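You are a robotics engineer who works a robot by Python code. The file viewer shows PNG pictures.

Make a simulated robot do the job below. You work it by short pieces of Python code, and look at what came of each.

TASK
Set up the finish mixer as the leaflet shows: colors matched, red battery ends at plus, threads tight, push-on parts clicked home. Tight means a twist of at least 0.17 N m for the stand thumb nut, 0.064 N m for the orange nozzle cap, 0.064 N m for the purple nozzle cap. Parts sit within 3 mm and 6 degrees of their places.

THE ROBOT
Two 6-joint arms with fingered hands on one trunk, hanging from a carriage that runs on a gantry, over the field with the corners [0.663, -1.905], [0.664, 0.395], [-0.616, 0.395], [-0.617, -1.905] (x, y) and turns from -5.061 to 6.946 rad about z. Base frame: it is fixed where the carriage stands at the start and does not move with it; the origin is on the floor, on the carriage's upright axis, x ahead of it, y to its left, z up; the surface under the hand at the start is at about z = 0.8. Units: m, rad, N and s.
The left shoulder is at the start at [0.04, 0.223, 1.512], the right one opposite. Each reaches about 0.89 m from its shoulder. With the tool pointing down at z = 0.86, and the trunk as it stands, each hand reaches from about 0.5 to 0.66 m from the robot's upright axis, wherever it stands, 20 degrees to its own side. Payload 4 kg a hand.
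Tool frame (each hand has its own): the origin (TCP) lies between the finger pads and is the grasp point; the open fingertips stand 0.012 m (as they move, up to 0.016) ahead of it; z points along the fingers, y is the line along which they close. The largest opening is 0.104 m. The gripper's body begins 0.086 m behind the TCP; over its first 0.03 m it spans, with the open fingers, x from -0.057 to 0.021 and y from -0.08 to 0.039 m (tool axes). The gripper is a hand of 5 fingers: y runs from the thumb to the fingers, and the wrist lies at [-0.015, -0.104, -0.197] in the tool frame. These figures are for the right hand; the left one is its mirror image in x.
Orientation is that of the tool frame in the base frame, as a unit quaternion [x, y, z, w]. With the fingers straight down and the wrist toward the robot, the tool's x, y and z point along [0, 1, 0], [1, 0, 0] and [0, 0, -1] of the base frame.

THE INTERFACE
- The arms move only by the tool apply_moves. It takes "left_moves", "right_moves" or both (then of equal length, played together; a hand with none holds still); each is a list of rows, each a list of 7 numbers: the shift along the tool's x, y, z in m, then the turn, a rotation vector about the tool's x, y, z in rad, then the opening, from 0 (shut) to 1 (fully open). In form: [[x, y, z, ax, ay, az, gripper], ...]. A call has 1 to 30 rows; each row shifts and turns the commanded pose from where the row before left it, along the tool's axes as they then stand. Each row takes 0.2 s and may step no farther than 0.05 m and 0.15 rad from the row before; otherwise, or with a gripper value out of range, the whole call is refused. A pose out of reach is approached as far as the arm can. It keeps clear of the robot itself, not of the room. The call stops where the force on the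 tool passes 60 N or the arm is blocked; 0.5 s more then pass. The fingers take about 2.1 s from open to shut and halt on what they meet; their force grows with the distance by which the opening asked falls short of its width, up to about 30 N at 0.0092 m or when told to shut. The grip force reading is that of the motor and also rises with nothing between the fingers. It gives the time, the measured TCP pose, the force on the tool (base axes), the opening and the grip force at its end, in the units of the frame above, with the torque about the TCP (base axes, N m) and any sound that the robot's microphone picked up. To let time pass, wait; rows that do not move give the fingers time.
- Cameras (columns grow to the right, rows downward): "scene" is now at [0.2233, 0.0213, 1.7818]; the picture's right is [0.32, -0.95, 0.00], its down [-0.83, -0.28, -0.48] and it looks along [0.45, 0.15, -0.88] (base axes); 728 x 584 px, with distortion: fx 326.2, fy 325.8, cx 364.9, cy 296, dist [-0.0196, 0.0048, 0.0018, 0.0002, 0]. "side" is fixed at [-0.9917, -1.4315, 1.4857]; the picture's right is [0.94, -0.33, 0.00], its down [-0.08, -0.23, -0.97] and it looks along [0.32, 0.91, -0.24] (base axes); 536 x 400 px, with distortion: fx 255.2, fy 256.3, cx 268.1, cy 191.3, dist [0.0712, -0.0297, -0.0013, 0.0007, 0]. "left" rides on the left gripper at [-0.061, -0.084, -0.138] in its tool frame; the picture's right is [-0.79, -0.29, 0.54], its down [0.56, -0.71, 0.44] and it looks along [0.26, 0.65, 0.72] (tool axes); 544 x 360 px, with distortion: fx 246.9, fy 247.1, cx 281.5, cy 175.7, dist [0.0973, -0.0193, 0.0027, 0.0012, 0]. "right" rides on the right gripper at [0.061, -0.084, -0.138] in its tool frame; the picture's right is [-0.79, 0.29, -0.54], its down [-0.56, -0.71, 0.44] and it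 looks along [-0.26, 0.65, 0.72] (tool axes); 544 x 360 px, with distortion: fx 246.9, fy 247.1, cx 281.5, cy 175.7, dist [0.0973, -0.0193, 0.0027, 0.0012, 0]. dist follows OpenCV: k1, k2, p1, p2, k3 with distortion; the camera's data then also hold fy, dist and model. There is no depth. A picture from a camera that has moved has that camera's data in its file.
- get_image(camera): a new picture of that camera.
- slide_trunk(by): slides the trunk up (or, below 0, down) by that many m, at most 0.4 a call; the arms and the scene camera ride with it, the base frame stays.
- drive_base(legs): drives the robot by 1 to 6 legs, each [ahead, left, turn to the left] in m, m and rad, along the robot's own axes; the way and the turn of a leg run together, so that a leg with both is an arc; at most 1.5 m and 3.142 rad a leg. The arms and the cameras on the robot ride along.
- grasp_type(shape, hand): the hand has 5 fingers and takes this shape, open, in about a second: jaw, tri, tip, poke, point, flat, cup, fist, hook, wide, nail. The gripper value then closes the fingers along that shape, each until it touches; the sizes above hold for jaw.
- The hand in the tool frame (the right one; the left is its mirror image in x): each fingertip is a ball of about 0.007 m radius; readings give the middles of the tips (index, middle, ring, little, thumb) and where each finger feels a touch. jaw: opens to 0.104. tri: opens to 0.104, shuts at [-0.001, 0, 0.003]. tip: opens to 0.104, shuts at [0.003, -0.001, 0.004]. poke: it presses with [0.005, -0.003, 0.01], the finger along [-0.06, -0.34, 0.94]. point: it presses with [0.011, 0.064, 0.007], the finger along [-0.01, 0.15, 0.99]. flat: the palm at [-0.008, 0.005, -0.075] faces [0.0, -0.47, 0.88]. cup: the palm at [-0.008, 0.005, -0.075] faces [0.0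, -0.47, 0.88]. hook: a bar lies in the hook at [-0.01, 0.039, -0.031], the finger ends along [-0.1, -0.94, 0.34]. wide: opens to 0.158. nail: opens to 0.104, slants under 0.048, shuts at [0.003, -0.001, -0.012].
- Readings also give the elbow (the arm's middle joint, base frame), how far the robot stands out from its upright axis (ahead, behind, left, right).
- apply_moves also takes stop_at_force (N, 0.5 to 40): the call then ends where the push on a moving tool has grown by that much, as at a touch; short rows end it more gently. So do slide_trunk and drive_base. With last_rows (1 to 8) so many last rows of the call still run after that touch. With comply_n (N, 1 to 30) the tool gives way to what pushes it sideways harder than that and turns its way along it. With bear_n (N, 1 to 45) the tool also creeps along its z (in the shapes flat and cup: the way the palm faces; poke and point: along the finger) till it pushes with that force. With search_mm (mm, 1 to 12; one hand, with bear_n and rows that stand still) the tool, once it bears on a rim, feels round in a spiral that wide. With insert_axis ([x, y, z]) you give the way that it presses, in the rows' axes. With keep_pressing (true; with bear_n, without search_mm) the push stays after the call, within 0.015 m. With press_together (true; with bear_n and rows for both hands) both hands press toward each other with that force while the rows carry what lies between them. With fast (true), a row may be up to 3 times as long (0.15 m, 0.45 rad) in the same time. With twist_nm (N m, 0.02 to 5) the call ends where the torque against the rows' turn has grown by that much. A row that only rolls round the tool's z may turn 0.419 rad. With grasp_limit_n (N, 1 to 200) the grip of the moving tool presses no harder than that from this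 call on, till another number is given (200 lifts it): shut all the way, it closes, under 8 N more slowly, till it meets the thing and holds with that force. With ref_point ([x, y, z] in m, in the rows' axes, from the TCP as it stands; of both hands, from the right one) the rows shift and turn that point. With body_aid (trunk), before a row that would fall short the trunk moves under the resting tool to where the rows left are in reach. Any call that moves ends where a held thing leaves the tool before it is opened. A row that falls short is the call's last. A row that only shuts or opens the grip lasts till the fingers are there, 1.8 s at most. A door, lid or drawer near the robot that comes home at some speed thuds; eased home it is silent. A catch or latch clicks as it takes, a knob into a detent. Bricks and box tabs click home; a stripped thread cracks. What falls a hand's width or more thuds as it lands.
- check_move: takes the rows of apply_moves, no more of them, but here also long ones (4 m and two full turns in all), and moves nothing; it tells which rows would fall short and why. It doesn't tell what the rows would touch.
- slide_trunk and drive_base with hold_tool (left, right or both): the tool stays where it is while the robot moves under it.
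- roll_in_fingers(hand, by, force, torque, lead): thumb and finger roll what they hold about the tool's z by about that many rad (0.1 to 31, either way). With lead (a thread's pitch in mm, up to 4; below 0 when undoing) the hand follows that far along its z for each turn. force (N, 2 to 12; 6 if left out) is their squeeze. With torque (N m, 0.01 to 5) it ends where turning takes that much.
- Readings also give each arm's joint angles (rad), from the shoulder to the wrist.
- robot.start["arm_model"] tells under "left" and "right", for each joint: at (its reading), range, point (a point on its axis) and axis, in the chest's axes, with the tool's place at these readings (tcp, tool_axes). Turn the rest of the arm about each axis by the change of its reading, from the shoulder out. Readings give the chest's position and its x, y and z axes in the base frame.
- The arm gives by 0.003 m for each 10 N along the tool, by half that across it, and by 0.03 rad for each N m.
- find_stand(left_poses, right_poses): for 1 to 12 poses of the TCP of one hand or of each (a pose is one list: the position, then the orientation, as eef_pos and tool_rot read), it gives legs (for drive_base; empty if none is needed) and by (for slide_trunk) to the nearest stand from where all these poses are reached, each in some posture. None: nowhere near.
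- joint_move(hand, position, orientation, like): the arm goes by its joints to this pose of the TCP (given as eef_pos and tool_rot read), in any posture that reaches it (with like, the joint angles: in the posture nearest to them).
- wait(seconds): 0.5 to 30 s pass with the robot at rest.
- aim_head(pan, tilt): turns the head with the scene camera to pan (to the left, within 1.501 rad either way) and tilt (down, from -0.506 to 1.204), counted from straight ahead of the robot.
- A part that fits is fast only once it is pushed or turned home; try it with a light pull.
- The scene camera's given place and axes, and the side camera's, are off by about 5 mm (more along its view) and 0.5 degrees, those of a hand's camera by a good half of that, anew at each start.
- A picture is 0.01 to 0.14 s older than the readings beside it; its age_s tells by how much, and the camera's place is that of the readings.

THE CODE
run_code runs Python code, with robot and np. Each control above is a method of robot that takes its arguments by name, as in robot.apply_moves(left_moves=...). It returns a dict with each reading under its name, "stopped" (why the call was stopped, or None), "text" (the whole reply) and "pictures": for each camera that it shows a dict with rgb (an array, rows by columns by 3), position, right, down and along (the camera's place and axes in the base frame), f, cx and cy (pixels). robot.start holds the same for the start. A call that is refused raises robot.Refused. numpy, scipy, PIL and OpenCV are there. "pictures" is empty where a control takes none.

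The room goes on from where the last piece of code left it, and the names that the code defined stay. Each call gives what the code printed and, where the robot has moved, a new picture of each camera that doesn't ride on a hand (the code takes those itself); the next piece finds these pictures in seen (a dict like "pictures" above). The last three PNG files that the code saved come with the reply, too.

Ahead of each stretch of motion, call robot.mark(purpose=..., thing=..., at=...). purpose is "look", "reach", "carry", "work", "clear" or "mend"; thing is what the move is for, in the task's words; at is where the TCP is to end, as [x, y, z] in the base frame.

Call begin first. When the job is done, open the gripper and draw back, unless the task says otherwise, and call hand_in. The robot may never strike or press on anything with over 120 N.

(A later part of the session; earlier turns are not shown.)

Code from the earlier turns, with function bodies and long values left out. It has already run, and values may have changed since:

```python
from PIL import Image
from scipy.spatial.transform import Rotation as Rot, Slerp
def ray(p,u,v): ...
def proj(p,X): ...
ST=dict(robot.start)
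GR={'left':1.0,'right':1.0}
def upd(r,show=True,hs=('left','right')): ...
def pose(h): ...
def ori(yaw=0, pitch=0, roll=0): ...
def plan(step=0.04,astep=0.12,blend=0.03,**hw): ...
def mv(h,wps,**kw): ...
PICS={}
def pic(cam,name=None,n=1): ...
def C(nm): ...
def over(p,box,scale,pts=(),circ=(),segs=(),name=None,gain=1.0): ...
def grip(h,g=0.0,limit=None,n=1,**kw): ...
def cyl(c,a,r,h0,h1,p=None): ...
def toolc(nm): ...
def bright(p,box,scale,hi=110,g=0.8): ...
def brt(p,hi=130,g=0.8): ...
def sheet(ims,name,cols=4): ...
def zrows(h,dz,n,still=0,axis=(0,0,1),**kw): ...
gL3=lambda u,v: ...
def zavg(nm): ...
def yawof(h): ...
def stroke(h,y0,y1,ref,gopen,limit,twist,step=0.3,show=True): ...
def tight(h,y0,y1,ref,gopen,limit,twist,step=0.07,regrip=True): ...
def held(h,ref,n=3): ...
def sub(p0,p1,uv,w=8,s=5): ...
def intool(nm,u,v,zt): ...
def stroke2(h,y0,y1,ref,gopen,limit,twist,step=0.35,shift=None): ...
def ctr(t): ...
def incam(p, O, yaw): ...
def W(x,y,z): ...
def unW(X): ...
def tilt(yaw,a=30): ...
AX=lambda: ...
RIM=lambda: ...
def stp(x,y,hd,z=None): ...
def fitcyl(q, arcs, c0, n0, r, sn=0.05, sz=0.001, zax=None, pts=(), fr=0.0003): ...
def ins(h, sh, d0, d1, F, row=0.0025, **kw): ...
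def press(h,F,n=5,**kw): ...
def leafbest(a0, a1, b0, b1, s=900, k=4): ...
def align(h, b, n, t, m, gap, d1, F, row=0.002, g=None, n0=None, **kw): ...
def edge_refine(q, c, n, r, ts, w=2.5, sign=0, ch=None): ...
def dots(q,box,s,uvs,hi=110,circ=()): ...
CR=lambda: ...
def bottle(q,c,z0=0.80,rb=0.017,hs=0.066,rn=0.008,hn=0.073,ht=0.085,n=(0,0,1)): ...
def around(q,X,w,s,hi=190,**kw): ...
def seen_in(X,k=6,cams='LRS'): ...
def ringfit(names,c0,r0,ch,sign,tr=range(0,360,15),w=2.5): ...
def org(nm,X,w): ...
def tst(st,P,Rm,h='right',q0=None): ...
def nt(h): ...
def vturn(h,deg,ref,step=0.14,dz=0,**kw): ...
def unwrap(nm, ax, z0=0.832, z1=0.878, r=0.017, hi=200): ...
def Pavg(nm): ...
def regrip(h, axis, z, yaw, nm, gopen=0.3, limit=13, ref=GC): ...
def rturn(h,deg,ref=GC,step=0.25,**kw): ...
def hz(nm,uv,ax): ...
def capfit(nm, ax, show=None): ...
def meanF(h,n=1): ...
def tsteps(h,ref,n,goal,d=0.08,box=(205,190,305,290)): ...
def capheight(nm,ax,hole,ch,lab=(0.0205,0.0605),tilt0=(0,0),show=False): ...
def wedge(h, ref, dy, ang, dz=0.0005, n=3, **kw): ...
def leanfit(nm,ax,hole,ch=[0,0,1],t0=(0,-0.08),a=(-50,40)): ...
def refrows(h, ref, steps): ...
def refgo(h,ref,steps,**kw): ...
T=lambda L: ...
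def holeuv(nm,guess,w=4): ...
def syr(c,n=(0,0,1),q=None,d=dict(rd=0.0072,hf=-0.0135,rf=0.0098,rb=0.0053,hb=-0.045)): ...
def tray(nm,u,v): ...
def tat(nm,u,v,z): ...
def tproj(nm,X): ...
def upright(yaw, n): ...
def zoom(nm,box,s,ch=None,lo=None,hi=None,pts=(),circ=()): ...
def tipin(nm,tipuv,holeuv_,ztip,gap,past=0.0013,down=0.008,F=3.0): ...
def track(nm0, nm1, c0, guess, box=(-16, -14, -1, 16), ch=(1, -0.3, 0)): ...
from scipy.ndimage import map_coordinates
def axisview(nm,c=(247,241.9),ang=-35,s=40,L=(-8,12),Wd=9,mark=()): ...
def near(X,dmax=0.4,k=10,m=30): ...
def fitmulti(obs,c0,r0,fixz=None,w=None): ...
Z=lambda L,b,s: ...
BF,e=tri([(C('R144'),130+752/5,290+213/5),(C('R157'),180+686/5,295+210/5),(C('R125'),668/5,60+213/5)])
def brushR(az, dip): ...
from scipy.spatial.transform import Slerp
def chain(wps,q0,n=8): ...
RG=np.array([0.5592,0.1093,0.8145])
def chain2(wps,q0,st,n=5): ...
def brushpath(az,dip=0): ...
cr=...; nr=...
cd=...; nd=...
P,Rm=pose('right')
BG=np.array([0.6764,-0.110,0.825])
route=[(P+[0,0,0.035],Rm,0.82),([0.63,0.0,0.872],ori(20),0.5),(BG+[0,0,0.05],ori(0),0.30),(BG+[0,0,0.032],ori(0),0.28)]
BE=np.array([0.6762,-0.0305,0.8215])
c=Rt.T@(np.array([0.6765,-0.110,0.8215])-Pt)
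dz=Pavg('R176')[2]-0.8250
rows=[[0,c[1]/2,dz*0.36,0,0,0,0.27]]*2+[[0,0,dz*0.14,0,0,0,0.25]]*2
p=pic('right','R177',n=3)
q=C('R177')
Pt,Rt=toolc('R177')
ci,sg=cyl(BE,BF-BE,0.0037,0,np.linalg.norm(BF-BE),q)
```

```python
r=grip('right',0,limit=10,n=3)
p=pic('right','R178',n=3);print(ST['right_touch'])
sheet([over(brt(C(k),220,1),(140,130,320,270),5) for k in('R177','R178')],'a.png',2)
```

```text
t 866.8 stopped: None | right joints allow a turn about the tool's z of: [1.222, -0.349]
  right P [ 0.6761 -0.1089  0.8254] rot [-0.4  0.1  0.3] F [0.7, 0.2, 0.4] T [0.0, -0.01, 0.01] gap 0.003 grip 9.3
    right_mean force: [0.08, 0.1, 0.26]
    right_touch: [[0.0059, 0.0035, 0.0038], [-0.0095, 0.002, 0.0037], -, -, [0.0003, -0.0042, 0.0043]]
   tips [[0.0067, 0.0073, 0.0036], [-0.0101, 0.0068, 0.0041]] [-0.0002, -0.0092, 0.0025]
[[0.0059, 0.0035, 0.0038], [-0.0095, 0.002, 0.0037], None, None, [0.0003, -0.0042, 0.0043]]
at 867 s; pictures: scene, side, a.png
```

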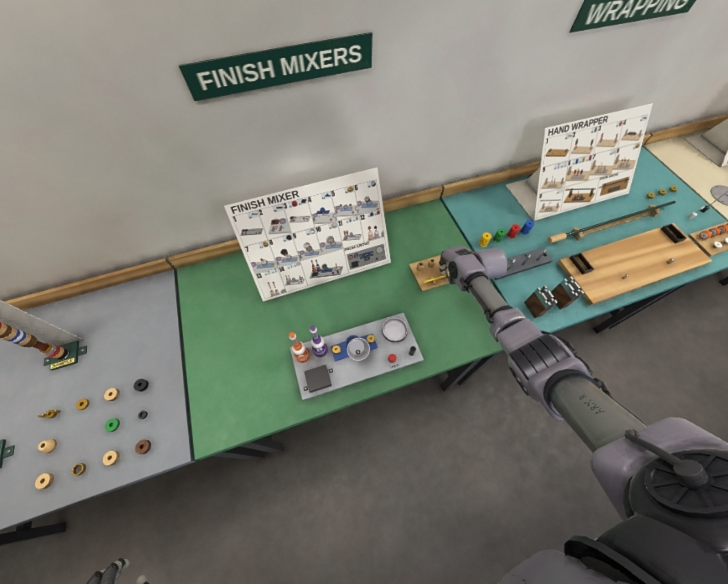

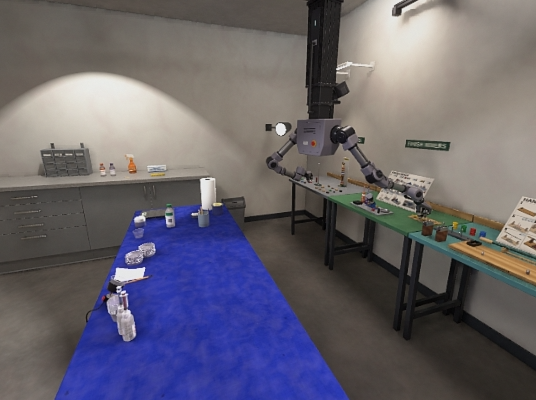

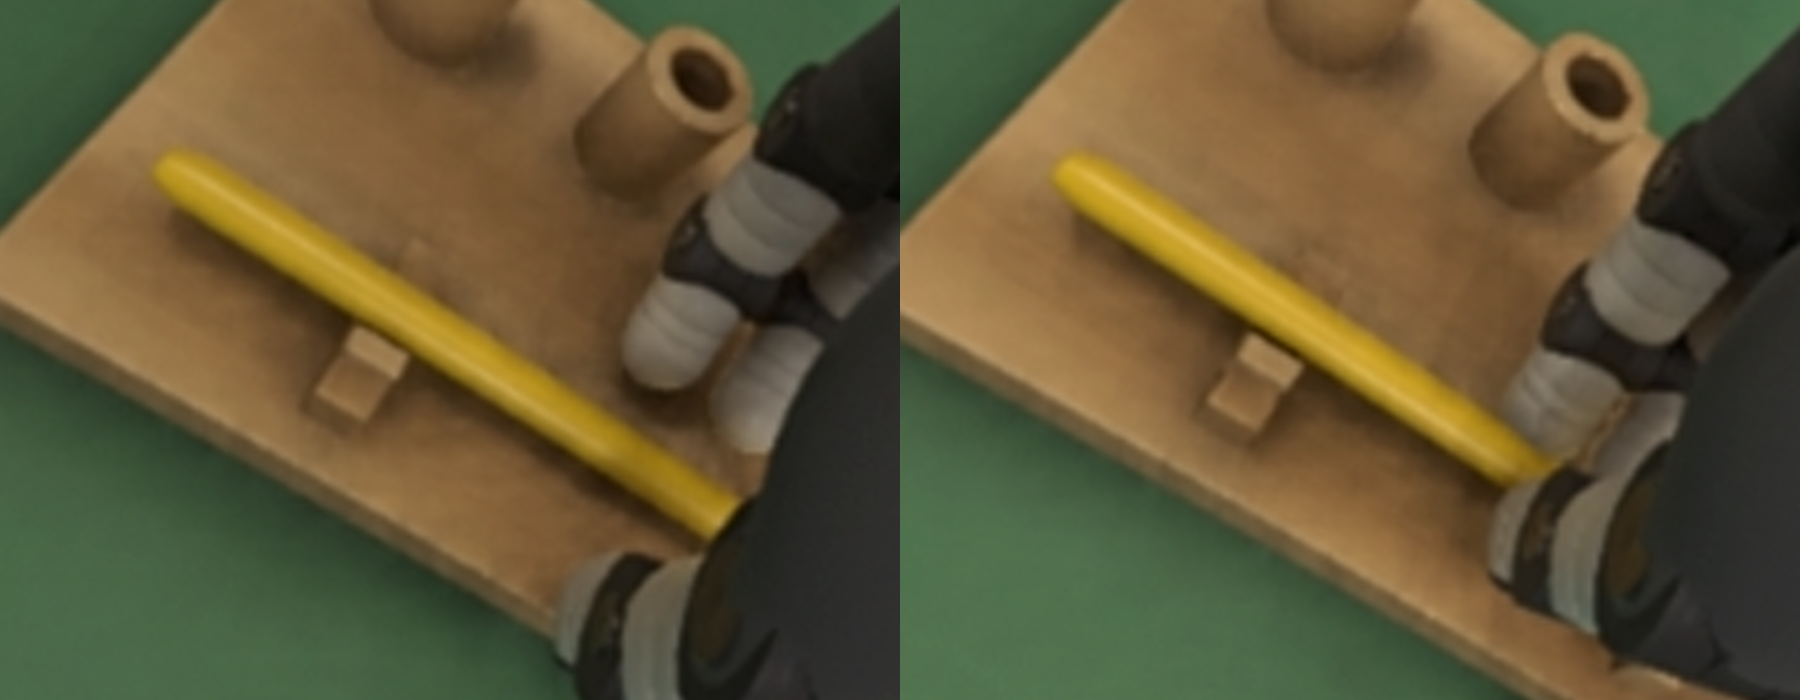

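```python
robot.mark(purpose='carry',thing='brush',at=[0.478,0.094,0.893])
r=zrows('right',-0.04,3,grasp_limit_n=13)
p=pic('right','R179',n=5);print(ST['right_touch'],ST['right_fingertips'])
def brushline(nm,us=range(182,250,4),v0=lambda u:164.5+(u-173)*0.655):
    im=PICS[nm]['rgb'].astype(float);ch=(im[...,0]+im[...,1])/2-1.6*im[...,2];pts=[];ws=[]
    for u in us:
        vv=np.arange(v0(u)-13,v0(u)+13,0.1);a=map_coordinates(ch,[vv,np.full_like(vv,u)],order=1)
        bg=max(np.median(a[:25]),np.median(a[-25:]));th=(np.percentile(a,85)+bg)/2;i=np.where(a>th)[0]
        pts.append((u,(vv[i[0]]+vv[i[-1]])/2));ws.append(vv[i[-1]]-vv[i[0]])
    pts=np.array(pts);k=np.polyfit(pts[:,0]-173,pts[:,1],2);print(nm,'v(173) %.2f v(210) %.2f v(245) %.2f'%tuple(np.polyval(k,[0,37,72])),'width',np.round(np.mean(ws[:5]),2),np.round(np.mean(ws[-5:]),2));return k
k7,k8,k9=[brushline(k) for k in('R177','R178','R179')]
sheet([over(brt(C(k),220,1),(160,150,200,185),20) for k in('R178','R179')],'a.png',2)
for nm in('R178',):
    Pt,Rt=toolc(nm);print(Rt.T@[0,0,1.],Pavg(nm))
```

```text
t 867.8 stopped: None | right joints allow a turn about the tool's z of: [1.571, -0.698]
  right P [ 0.6755 -0.1105  0.863 ] rot [-0.5  0.2  0.2] F [0.2, 0.6, -1.0] T [0.02, -0.02, 0.0] gap 0.0022 grip 13.0
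    right_touch: [[0.0062, 0.0019, 0.0045], [-0.0095, 0.0005, 0.0048], -, -, [0.0, -0.0048, 0.0042]]
[[0.0062, 0.0019, 0.0045], [-0.0095, 0.0005, 0.0048], None, None, [0.0, -0.0048, 0.0042]] [[0.0067, 0.0073, 0.0036], [-0.0096, 0.0057, 0.0033], [-0.027, -0.0038, -0.0661], [-0.0429, -0.0084, -0.0693], [-0.0002, -0.0092, 0.0025]]
R177 v(173) 162.79 v(210) 186.08 v(245) 207.91 width 13.08 12.1
R178 v(173) 163.35 v(210) 187.65 v(245) 210.36 width 13.28 12.54
R179 v(173) 158.75 v(210) 184.57 v(245) 209.67 width 11.36 12.7
[-0.008  -0.0041 -1.    ] [ 0.6758 -0.1089  0.8254]
at 868 s; pictures: scene, side, a.png
```

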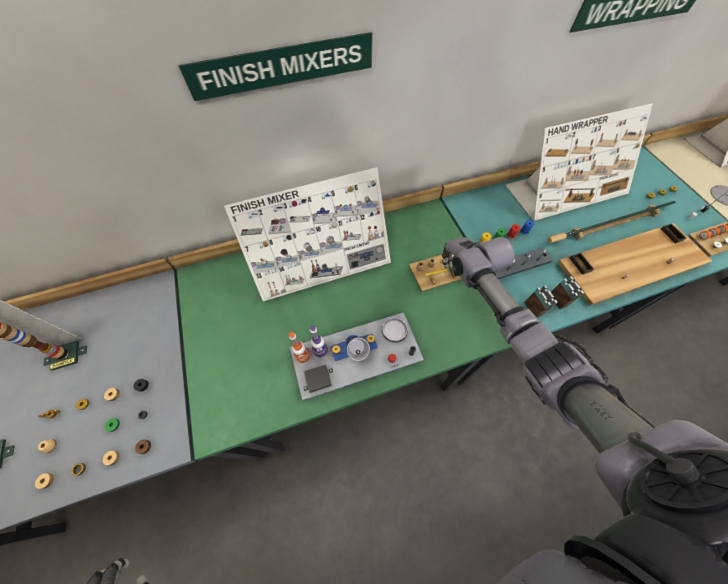

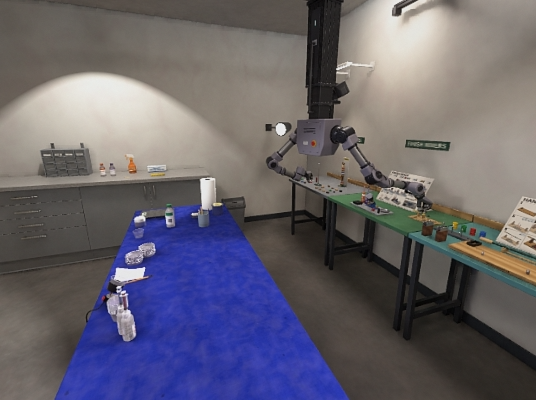

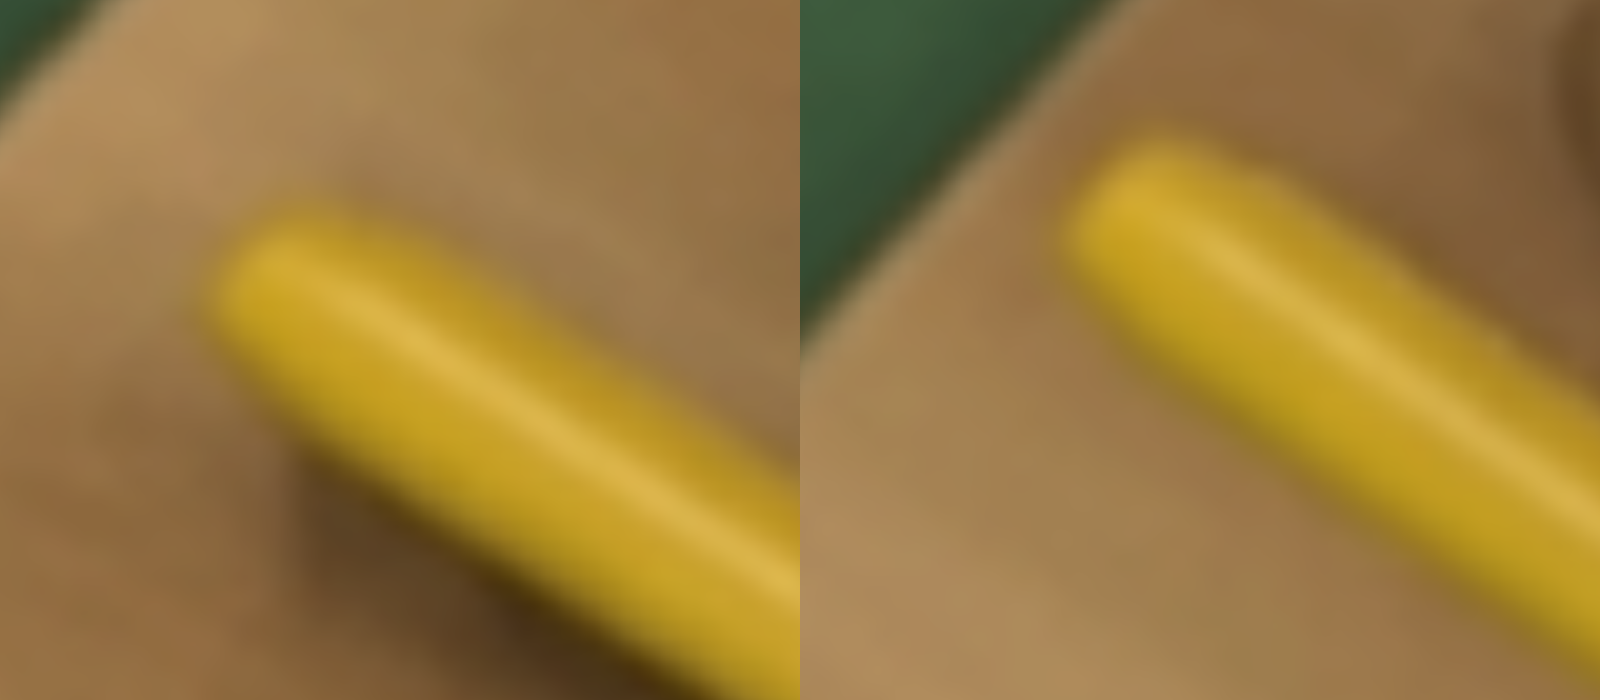

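```python
e0=tat('R178',172.5,162.6,0.0035);e1=tat('R179',175.25,159.4,0.0035);m1=tat('R179',245,209.67,0.004);m0=tat('R178',245,210.36,0.004)
print(e0,m0,e1,m1)
endB=e1;axB=(m1-e1)/np.linalg.norm(m1-e1);print('up axis of the brush in the tool',axB,'at x=0',e1+axB*(-e1[0]/axB[0]))
def brushpose(az,ax):
    R0=brushR(az,0);w=np.cross(R0@ax,[0,0,1.]);s=np.linalg.norm(w);return Rot.from_rotvec(w/s*np.arcsin(s)).as_matrix()@R0
PO=np.array([0.4806,0.0912,0.851])
P,Rm=pose('right')
for az in(-60,-50,-42):
    Rf=brushpose(az,axB);Pf=PO-Rf@endB;sl=Slerp([0,1],Rot.from_matrix([Rm,Rf]))
    route=[([0.655,-0.09,0.90],sl(0.12).as_matrix(),0),([0.575,-0.01,0.965],sl(0.6).as_matrix(),0),(Pf+[0.01,-0.01,0.045],Rf,0),(Pf+[0,0,0.025],Rf,0),(Pf+[0,0,0.010],Rf,0)]
    print(az,Pf,mv('right',route,dry=True,blend=0.02,astep=0.11))
    rows,Ss=plan(0.04,0.11,0.02,right=route);S=Ss['right']
    # clearance of hand points from table things
    pts={'cam':[0.061,-0.084,-0.138],'end':endB,'tip':endB+axB*0.148,'wrist':[-0.015,-0.104,-0.197],'knuckle':[0.024,0.045,-0.07]}
    cup=np.array([0.507,0.236,0.915]);sy=np.array([0.573,0.3285,0.96])
    print('   ',{k:(round(min(p_[2]+(r_@np.array(v))[2] for p_,r_,_ in S),3),round(min(np.linalg.norm(p_+r_@np.array(v)-cup) for p_,r_,_ in S),3)) for k,v in pts.items()})
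```

```text
[0.0775 0.0007 0.0035] [ 0.0223 -0.0007  0.004 ] [0.0776 0.0037 0.0035] [ 0.0225 -0.0003  0.004 ]
up axis of the brush in the tool [-0.9974 -0.0718  0.0091] at x=0 [ 0.     -0.0019  0.0042]
right 17 rows {'err': 0.0001, 'marg': 0.29, 'sing': np.float64(0.7), 'dq': np.float64(0.21), 'q': array([-0.34, -0.1 ,  0.  ,  1.4 , -2.19, -0.8 ,  0.64])}
-60 [0.4801 0.0958 0.9286] True
    {'cam': (np.float64(0.883), np.float64(0.153)), 'end': (np.float64(0.861), np.float64(0.153)), 'tip': (np.float64(0.872), np.float64(0.175)), 'wrist': (np.float64(0.959), np.float64(0.208)), 'knuckle': (np.float64(0.911), np.float64(0.063))}
right 18 rows {'err': 0.0001, 'marg': 0.39, 'sing': np.float64(0.56), 'dq': np.float64(0.22), 'q': array([-0.41, -0.01,  0.  ,  1.47, -2.29, -0.66,  0.78])}
-50 [0.4793 0.0956 0.9286] True
    {'cam': (np.float64(0.883), np.float64(0.174)), 'end': (np.float64(0.861), np.float64(0.153)), 'tip': (np.float64(0.872), np.float64(0.175)), 'wrist': (np.float64(0.959), np.float64(0.23)), 'knuckle': (np.float64(0.911), np.float64(0.071))}
right 18 rows {'err': 0.0001, 'marg': 0.47, 'sing': np.float64(0.46), 'dq': np.float64(0.24), 'q': array([-0.46,  0.08,  0.  ,  1.52, -2.4 , -0.57,  0.93])}
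-42 [0.4787 0.0954 0.9286] True
    {'cam': (np.float64(0.883), np.float64(0.19)), 'end': (np.float64(0.861), np.float64(0.153)), 'tip': (np.float64(0.871), np.float64(0.175)), 'wrist': (np.float64(0.959), np.float64(0.247)), 'knuckle': (np.float64(0.911), np.float64(0.08))}
at 868 s; pictures: scene, side
```

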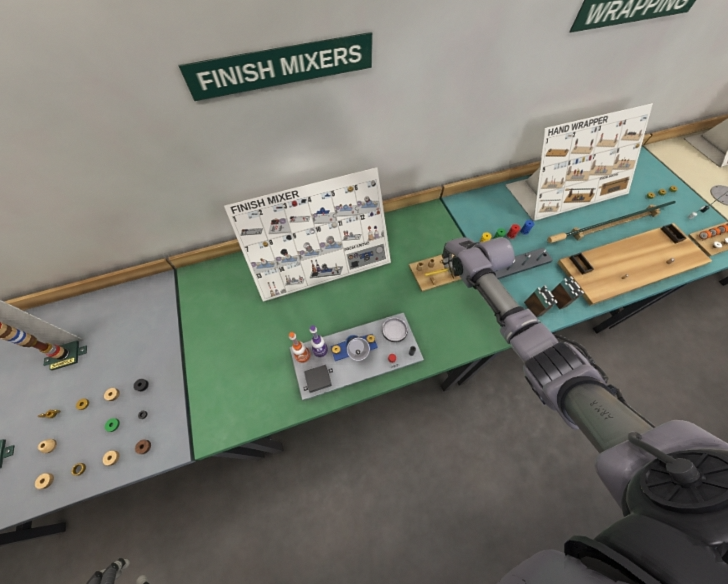

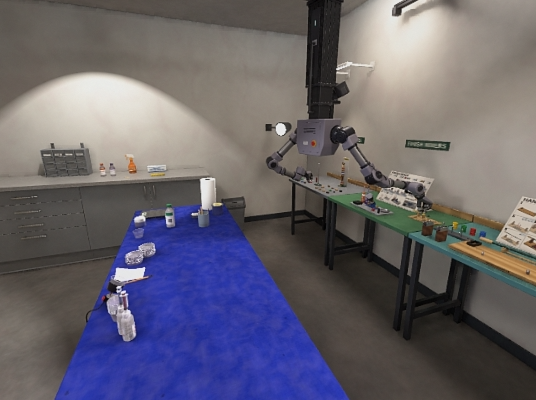

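```python
az=-44;Rf=brushpose(az,axB);Pf=PO-Rf@endB;sl=Slerp([0,1],Rot.from_matrix([Rm,Rf]))
route=[([0.655,-0.09,0.90],sl(0.12).as_matrix(),0),([0.575,-0.01,0.965],sl(0.6).as_matrix(),0),(Pf+[0.01,-0.01,0.045],Rf,0),(Pf+[0,0,0.025],Rf,0),(Pf+[0,0,0.011],Rf,0)]
ok=mv('right',route+[(Pf-[0,0,0.038],Rf,0)],dry=True,blend=0.02,astep=0.11);print(ok)
if ok:
    r=mv('right',route,blend=0.02,astep=0.11)
    p=pic('right','R180',n=5);q=C('R180');Pt,Rt=toolc('R180');s=pic('scene','S37',n=6);print(Pavg('R180'),Pt,ST['right_touch'],ST['right_fingertips'])
    ci,sg=cyl(PO*[1,1,0]+[0,0,0.8145],[0,0,1],0.0078,0,0.0365,q)
    over(brt(q,200,1),(100,100,260,230),7,pts=[Pt+Rt@endB],circ=ci+[(PO,0.0046,[0,0,1])],segs=sg).save('a.png');bright(p,(0,0,544,360),2,220).save('b.png')
    zoom('S37',(370,300,450,400),10).save('c.png')
```

```text
right 19 rows {'err': 0.0001, 'marg': 0.38, 'sing': np.float64(0.49), 'dq': np.float64(0.24), 'q': array([-0.37,  0.06,  0.  ,  1.31, -2.49, -0.69,  1.04])}
True
t 872.0 stopped: None | right joints allow a turn about the tool's z of: [1.92, -0.349]
  right P [0.4776 0.0968 0.9427] rot [-86.1 -33.3  39.4] F [0.5, 0.1, -0.1] T [0.0, 0.02, -0.01] gap 0.0022 grip 13.1
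    right_touch: [[0.0061, 0.0028, 0.005], [-0.01, 0.001, 0.0055], -, -, [-0.0001, -0.0032, 0.0046]]
[0.4784 0.0962 0.9426] [0.4792 0.0956 0.9426] [[0.0061, 0.0028, 0.005], [-0.01, 0.001, 0.0055], None, None, [-0.0001, -0.0032, 0.0046]] [[0.0067, 0.0073, 0.0036], [-0.0096, 0.0057, 0.0033], [-0.027, -0.0038, -0.0661], [-0.0429, -0.0084, -0.0693], [-0.0002, -0.0092, 0.0025]]
at 872 s; pictures: scene, side, a.png, b.png, c.png
```

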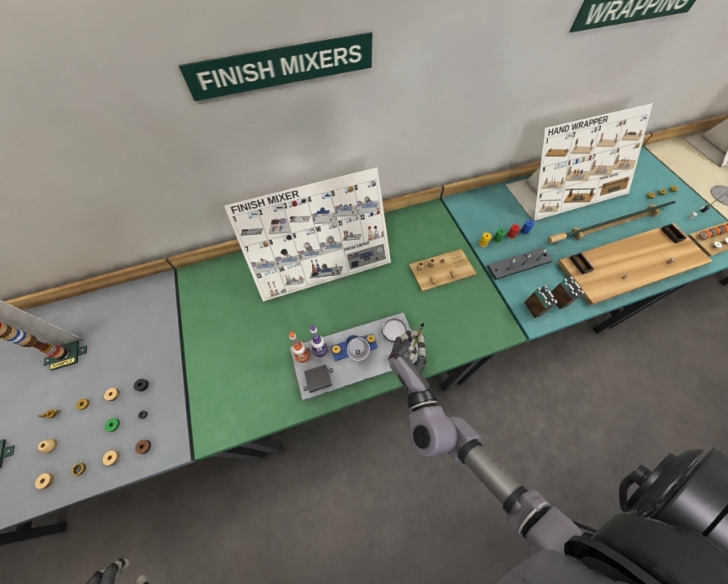

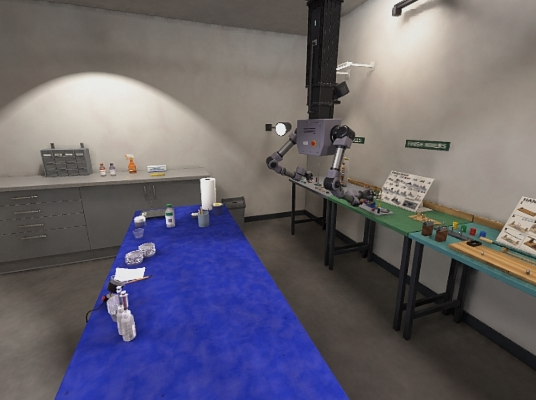

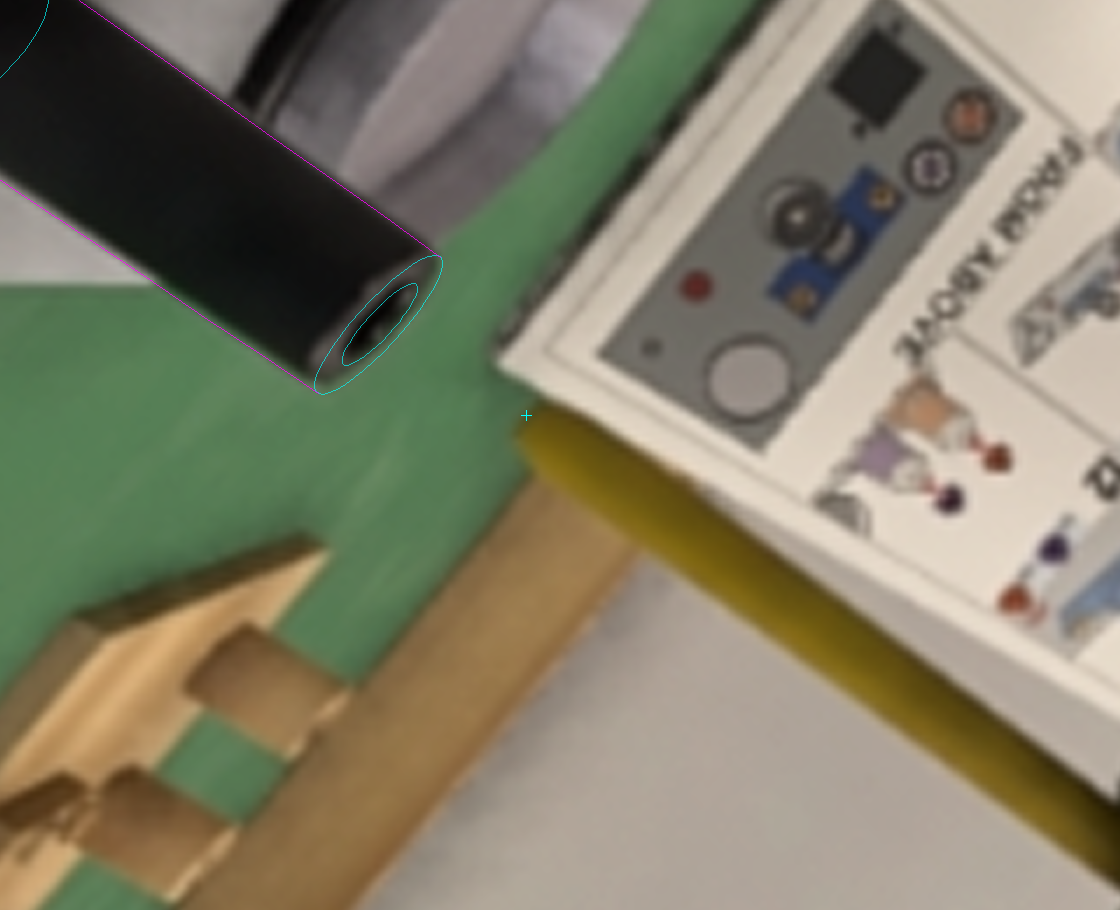

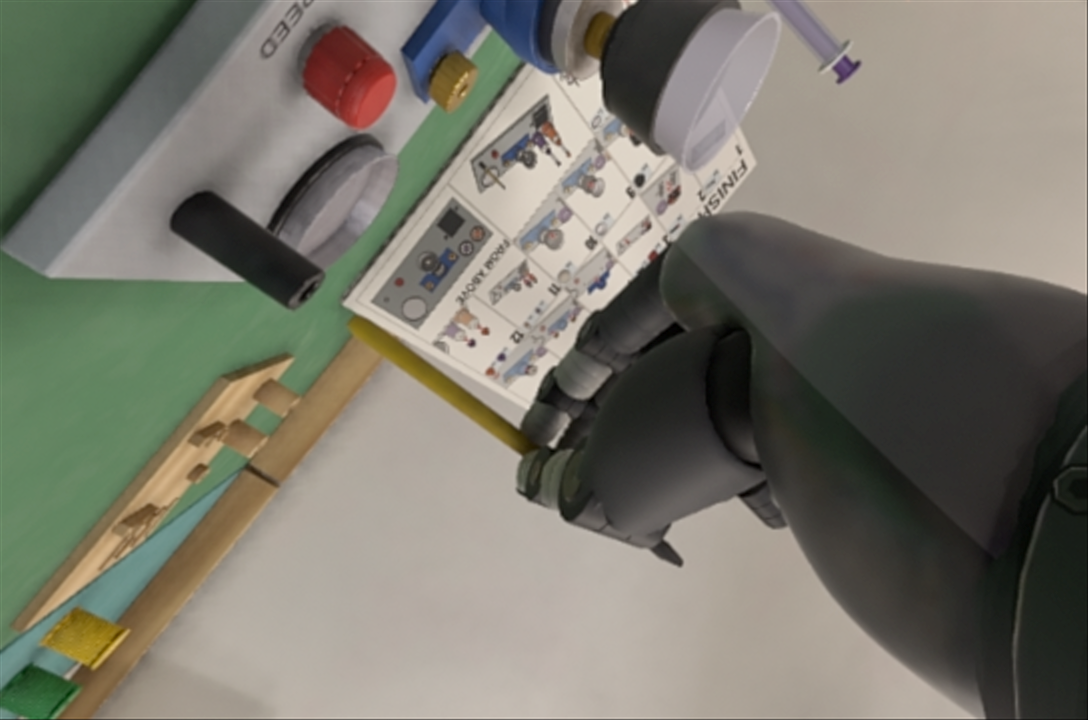

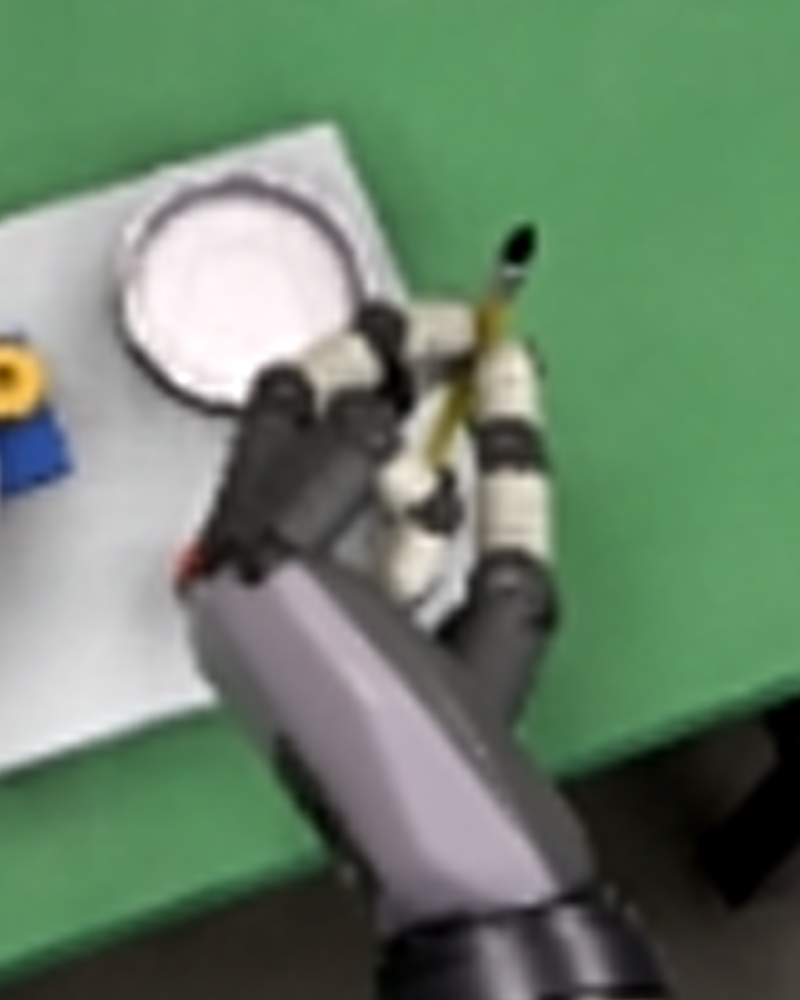

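```python
qs=C('S37');Pt,Rt=toolc('R180');Pa=Pavg('R180')
E=Pt+Rt@endB;Tp=Pt+Rt@(endB+axB*0.1475)
sheet([over(brt(qs,230,1),(378,308,432,358),16,pts=[E,Tp,PO],segs=[(E,Tp)],circ=[(RG+[0,0.0005,0.0135],0.036,[0,0,1]),(Pt+Rt@np.array([-0.0002,-0.0092,0.0025]),0.007),(Pt+Rt@np.array([-0.0096,0.0057,0.0033]),0.007)]),over(brt(C('R180'),200,1),(315,260,355,295),20,pts=[Tp],segs=[(E,Tp)])],'a.png',2)
over(brt(C('R180'),150,1),(135,125,195,175),18,pts=[E,PO],circ=[(PO,0.0078,[0,0,1]),(PO,0.0046,[0,0,1])]).save('b.png');print(E,Tp)
```

```text
[0.4806 0.092  0.865 ] [0.4811 0.0907 1.0125]
at 872 s; pictures: a.png, b.png
```

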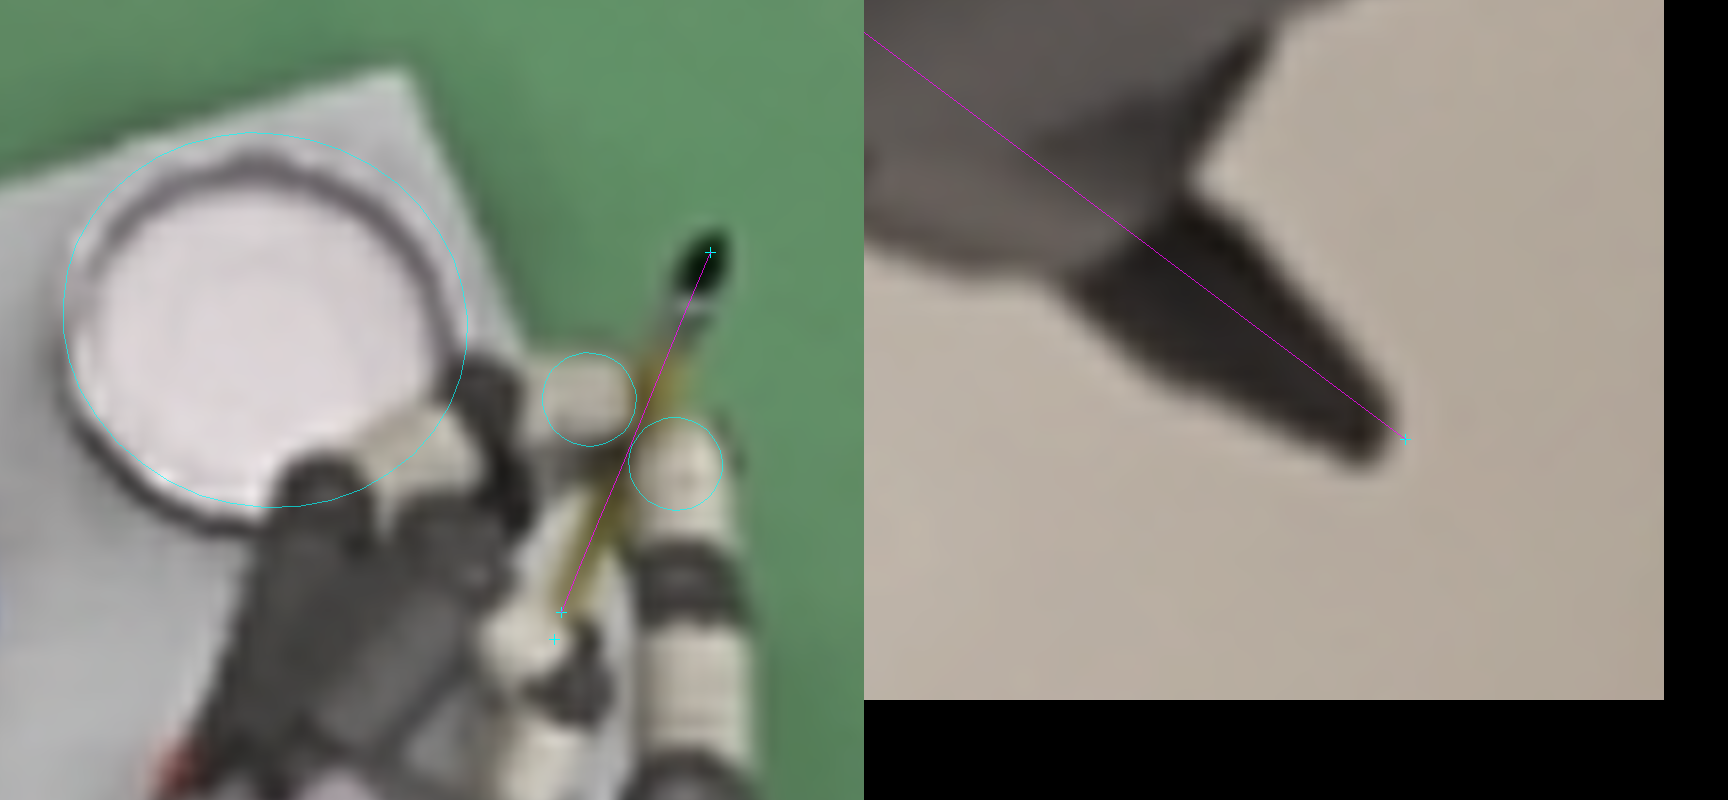

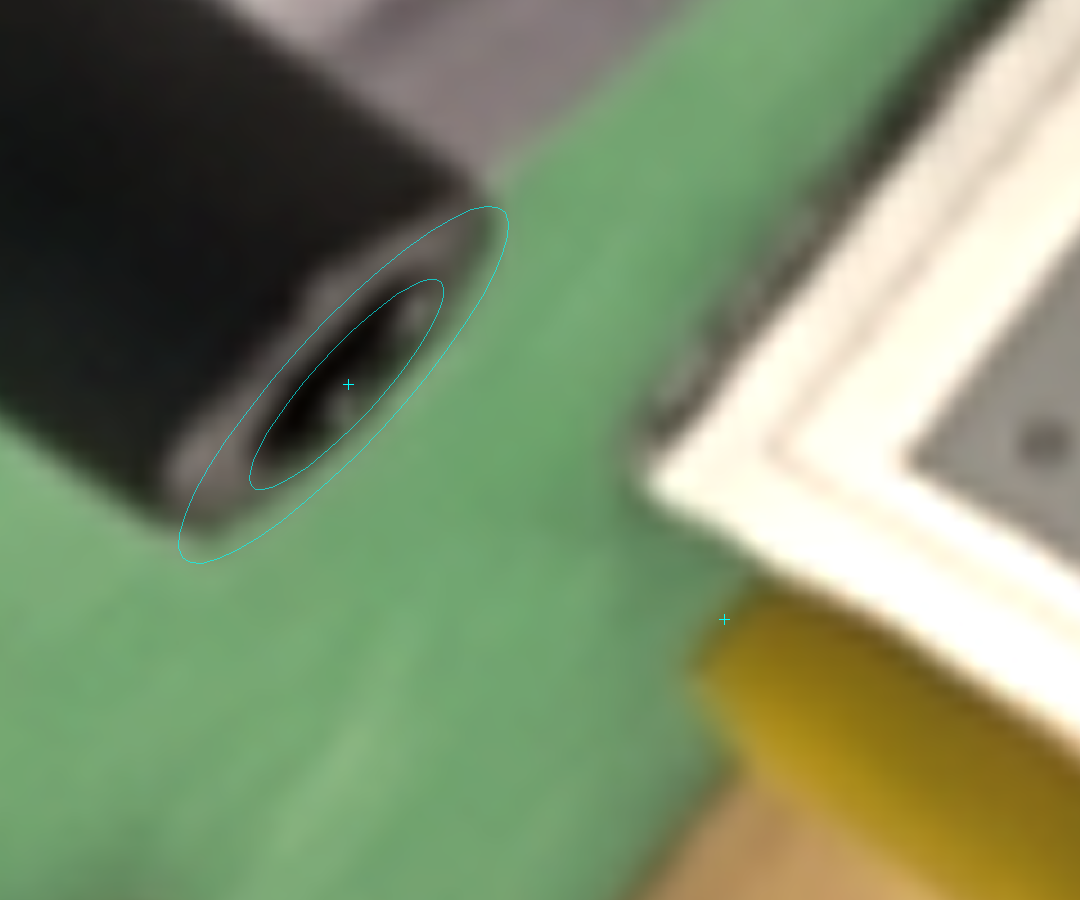

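```python
q=C('R180');o,w=ray(q,135+330/18,125+362/18);Pm=o+w*((PO-o)@w)
E=Pt+Rt@tat('R180',135+728/18,125+632/18,0.0035);d=Pm-E;print(Pm,E,d,'TCP reading minus camera',pose('right')[0]-Pt)
d[:2]+=0.25*(Pt-pose('right')[0])[:2]*np.abs(w[:2])
Rm=pose('right')[1];dnB=Rt.T@np.array([0,0,-1.]);lat=Rt.T@np.array([d[0],d[1],0])
rows=[[*map(float,lat/2+dnB*0.005),0,0,0,0]]*2+[[*map(float,dnB*0.0025),0,0,0,0]]*6
P0=pose('right')[0]
r=upd(robot.apply_moves(right_moves=rows,stop_at_force=2.0),hs=('right',));print('went',pose('right')[0]-P0)
p=pic('right','R181',n=4);sheet([over(brt(C(k),170,1),(120,105,260,225),6) for k in('R180','R181')],'a.png',2)
```

```text
[0.4805 0.0915 0.8502] [0.4804 0.0917 0.8653] [ 0.0001 -0.0002 -0.0152] TCP reading minus camera [-0.0016  0.0012  0.0001]
t 873.6 stopped: stopped in row 6 (right hand): the force on the tool changed by as much as was asked; the commanded pose now lies on the row's line, as far along as the tool got | right joints allow a turn about the tool's z of: [1.745, -0.349] | stopped in row 6 (right hand): the force on the tool changed by as much as was asked; the commanded pose now lies on the row's line, as far along as the tool got
  right P [0.4803 0.096  0.9293] rot [-86.1 -33.3  39.4] F [0.4, 0.3, 1.3] T [-0.03, 0.0, 0.01] gap 0.0015 grip 12.5
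    right_touch: [[0.0059, 0.0028, 0.0055], [-0.0107, 0.0008, 0.0061], -, -, [0.0, -0.0038, 0.0049]]
went [ 0.0027 -0.0008 -0.0134]
at 874 s; pictures: scene, side, a.png
```

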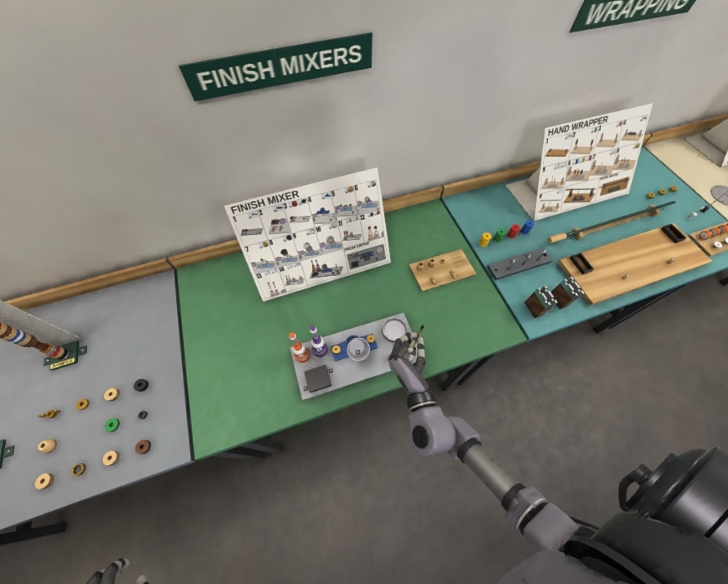

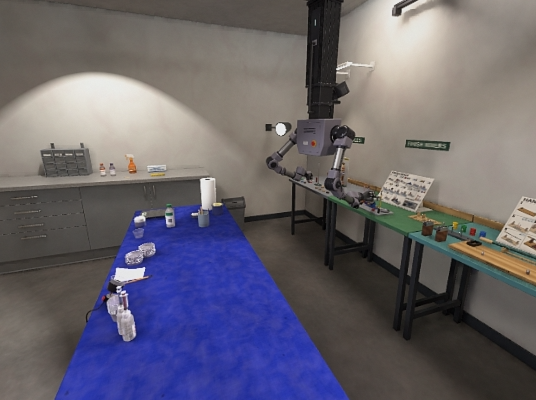

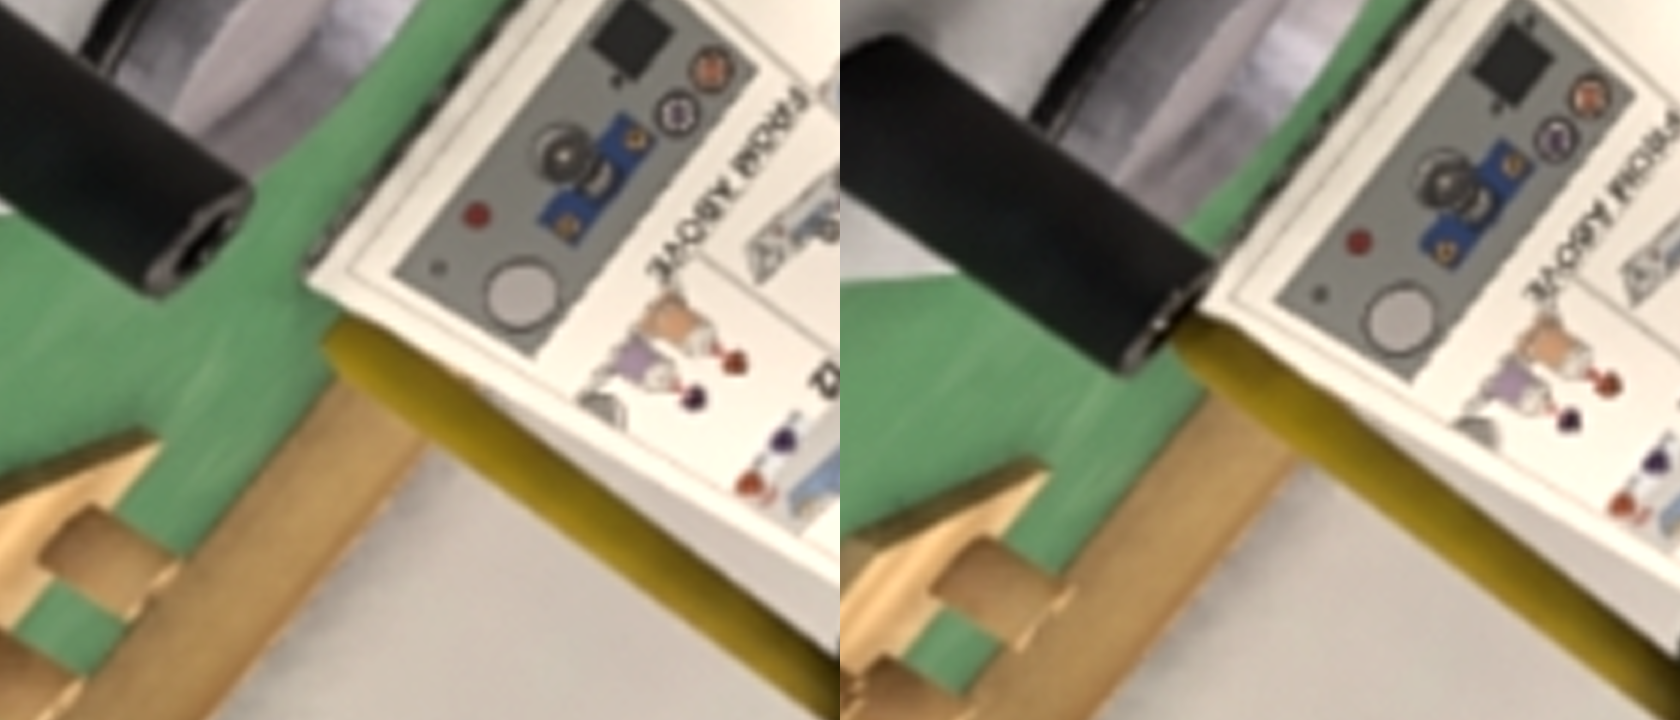

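```python
import inspect
print(sorted(PICS.keys())[-12:])
print(pose('right'))
```

```text
['S32', 'S33', 'S34', 'S35', 'S36', 'S37', 'S4', 'S5', 'S6', 'S7', 'S8', 'S9']
(array([0.4803, 0.096 , 0.9293]), array([[-0.0504,  0.689 ,  0.723 ],
       [-0.0498,  0.7213, -0.6908],
       [-0.9975, -0.0709, -0.002 ]]))
at 874 s; pictures: none, as the robot has not moved
```

```python
pic('right','R182',6); pic('scene','S38',6); pic('side','D20',4)
P,Rm=pose('right')
E=P+Rm@endB
print('end',E,'PO',PO, 'cam',C('R182')['position'])
print(proj(C('R182'),E),proj(C('R182'),PO),proj(C('S38'),E),proj(C('S38'),PO))
a=zoom('R182',(150,135,205,185),14)
b=zoom('R182',(150,135,205,185),14,pts=[E],circ=[(PO,0.0078,(0,0,1)),(PO,0.0046,(0,0,1))])
sheet([a,b],'a.png',2)
u,v=proj(C('S38'),PO).astype(int)
a=zoom('S38',(u-25,v-35,u+25,v+20),14)
b=zoom('S38',(u-25,v-35,u+25,v+20),14,pts=[E],circ=[(PO,0.0078,(0,0,1))])
sheet([a,b],'b.png',2)
Image.fromarray(PICS['R182']['rgb']).resize((1088,720)).save('c.png')
```

```text
end [0.4815 0.0924 0.8517] PO [0.4806 0.0912 0.851 ] cam [0.3152 0.1284 0.8759]
[177.1448 160.0995] [174.6549 161.048 ] [412.1373 347.8466] [412.6406 348.0816]
at 874 s; pictures: a.png, b.png, c.png
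```

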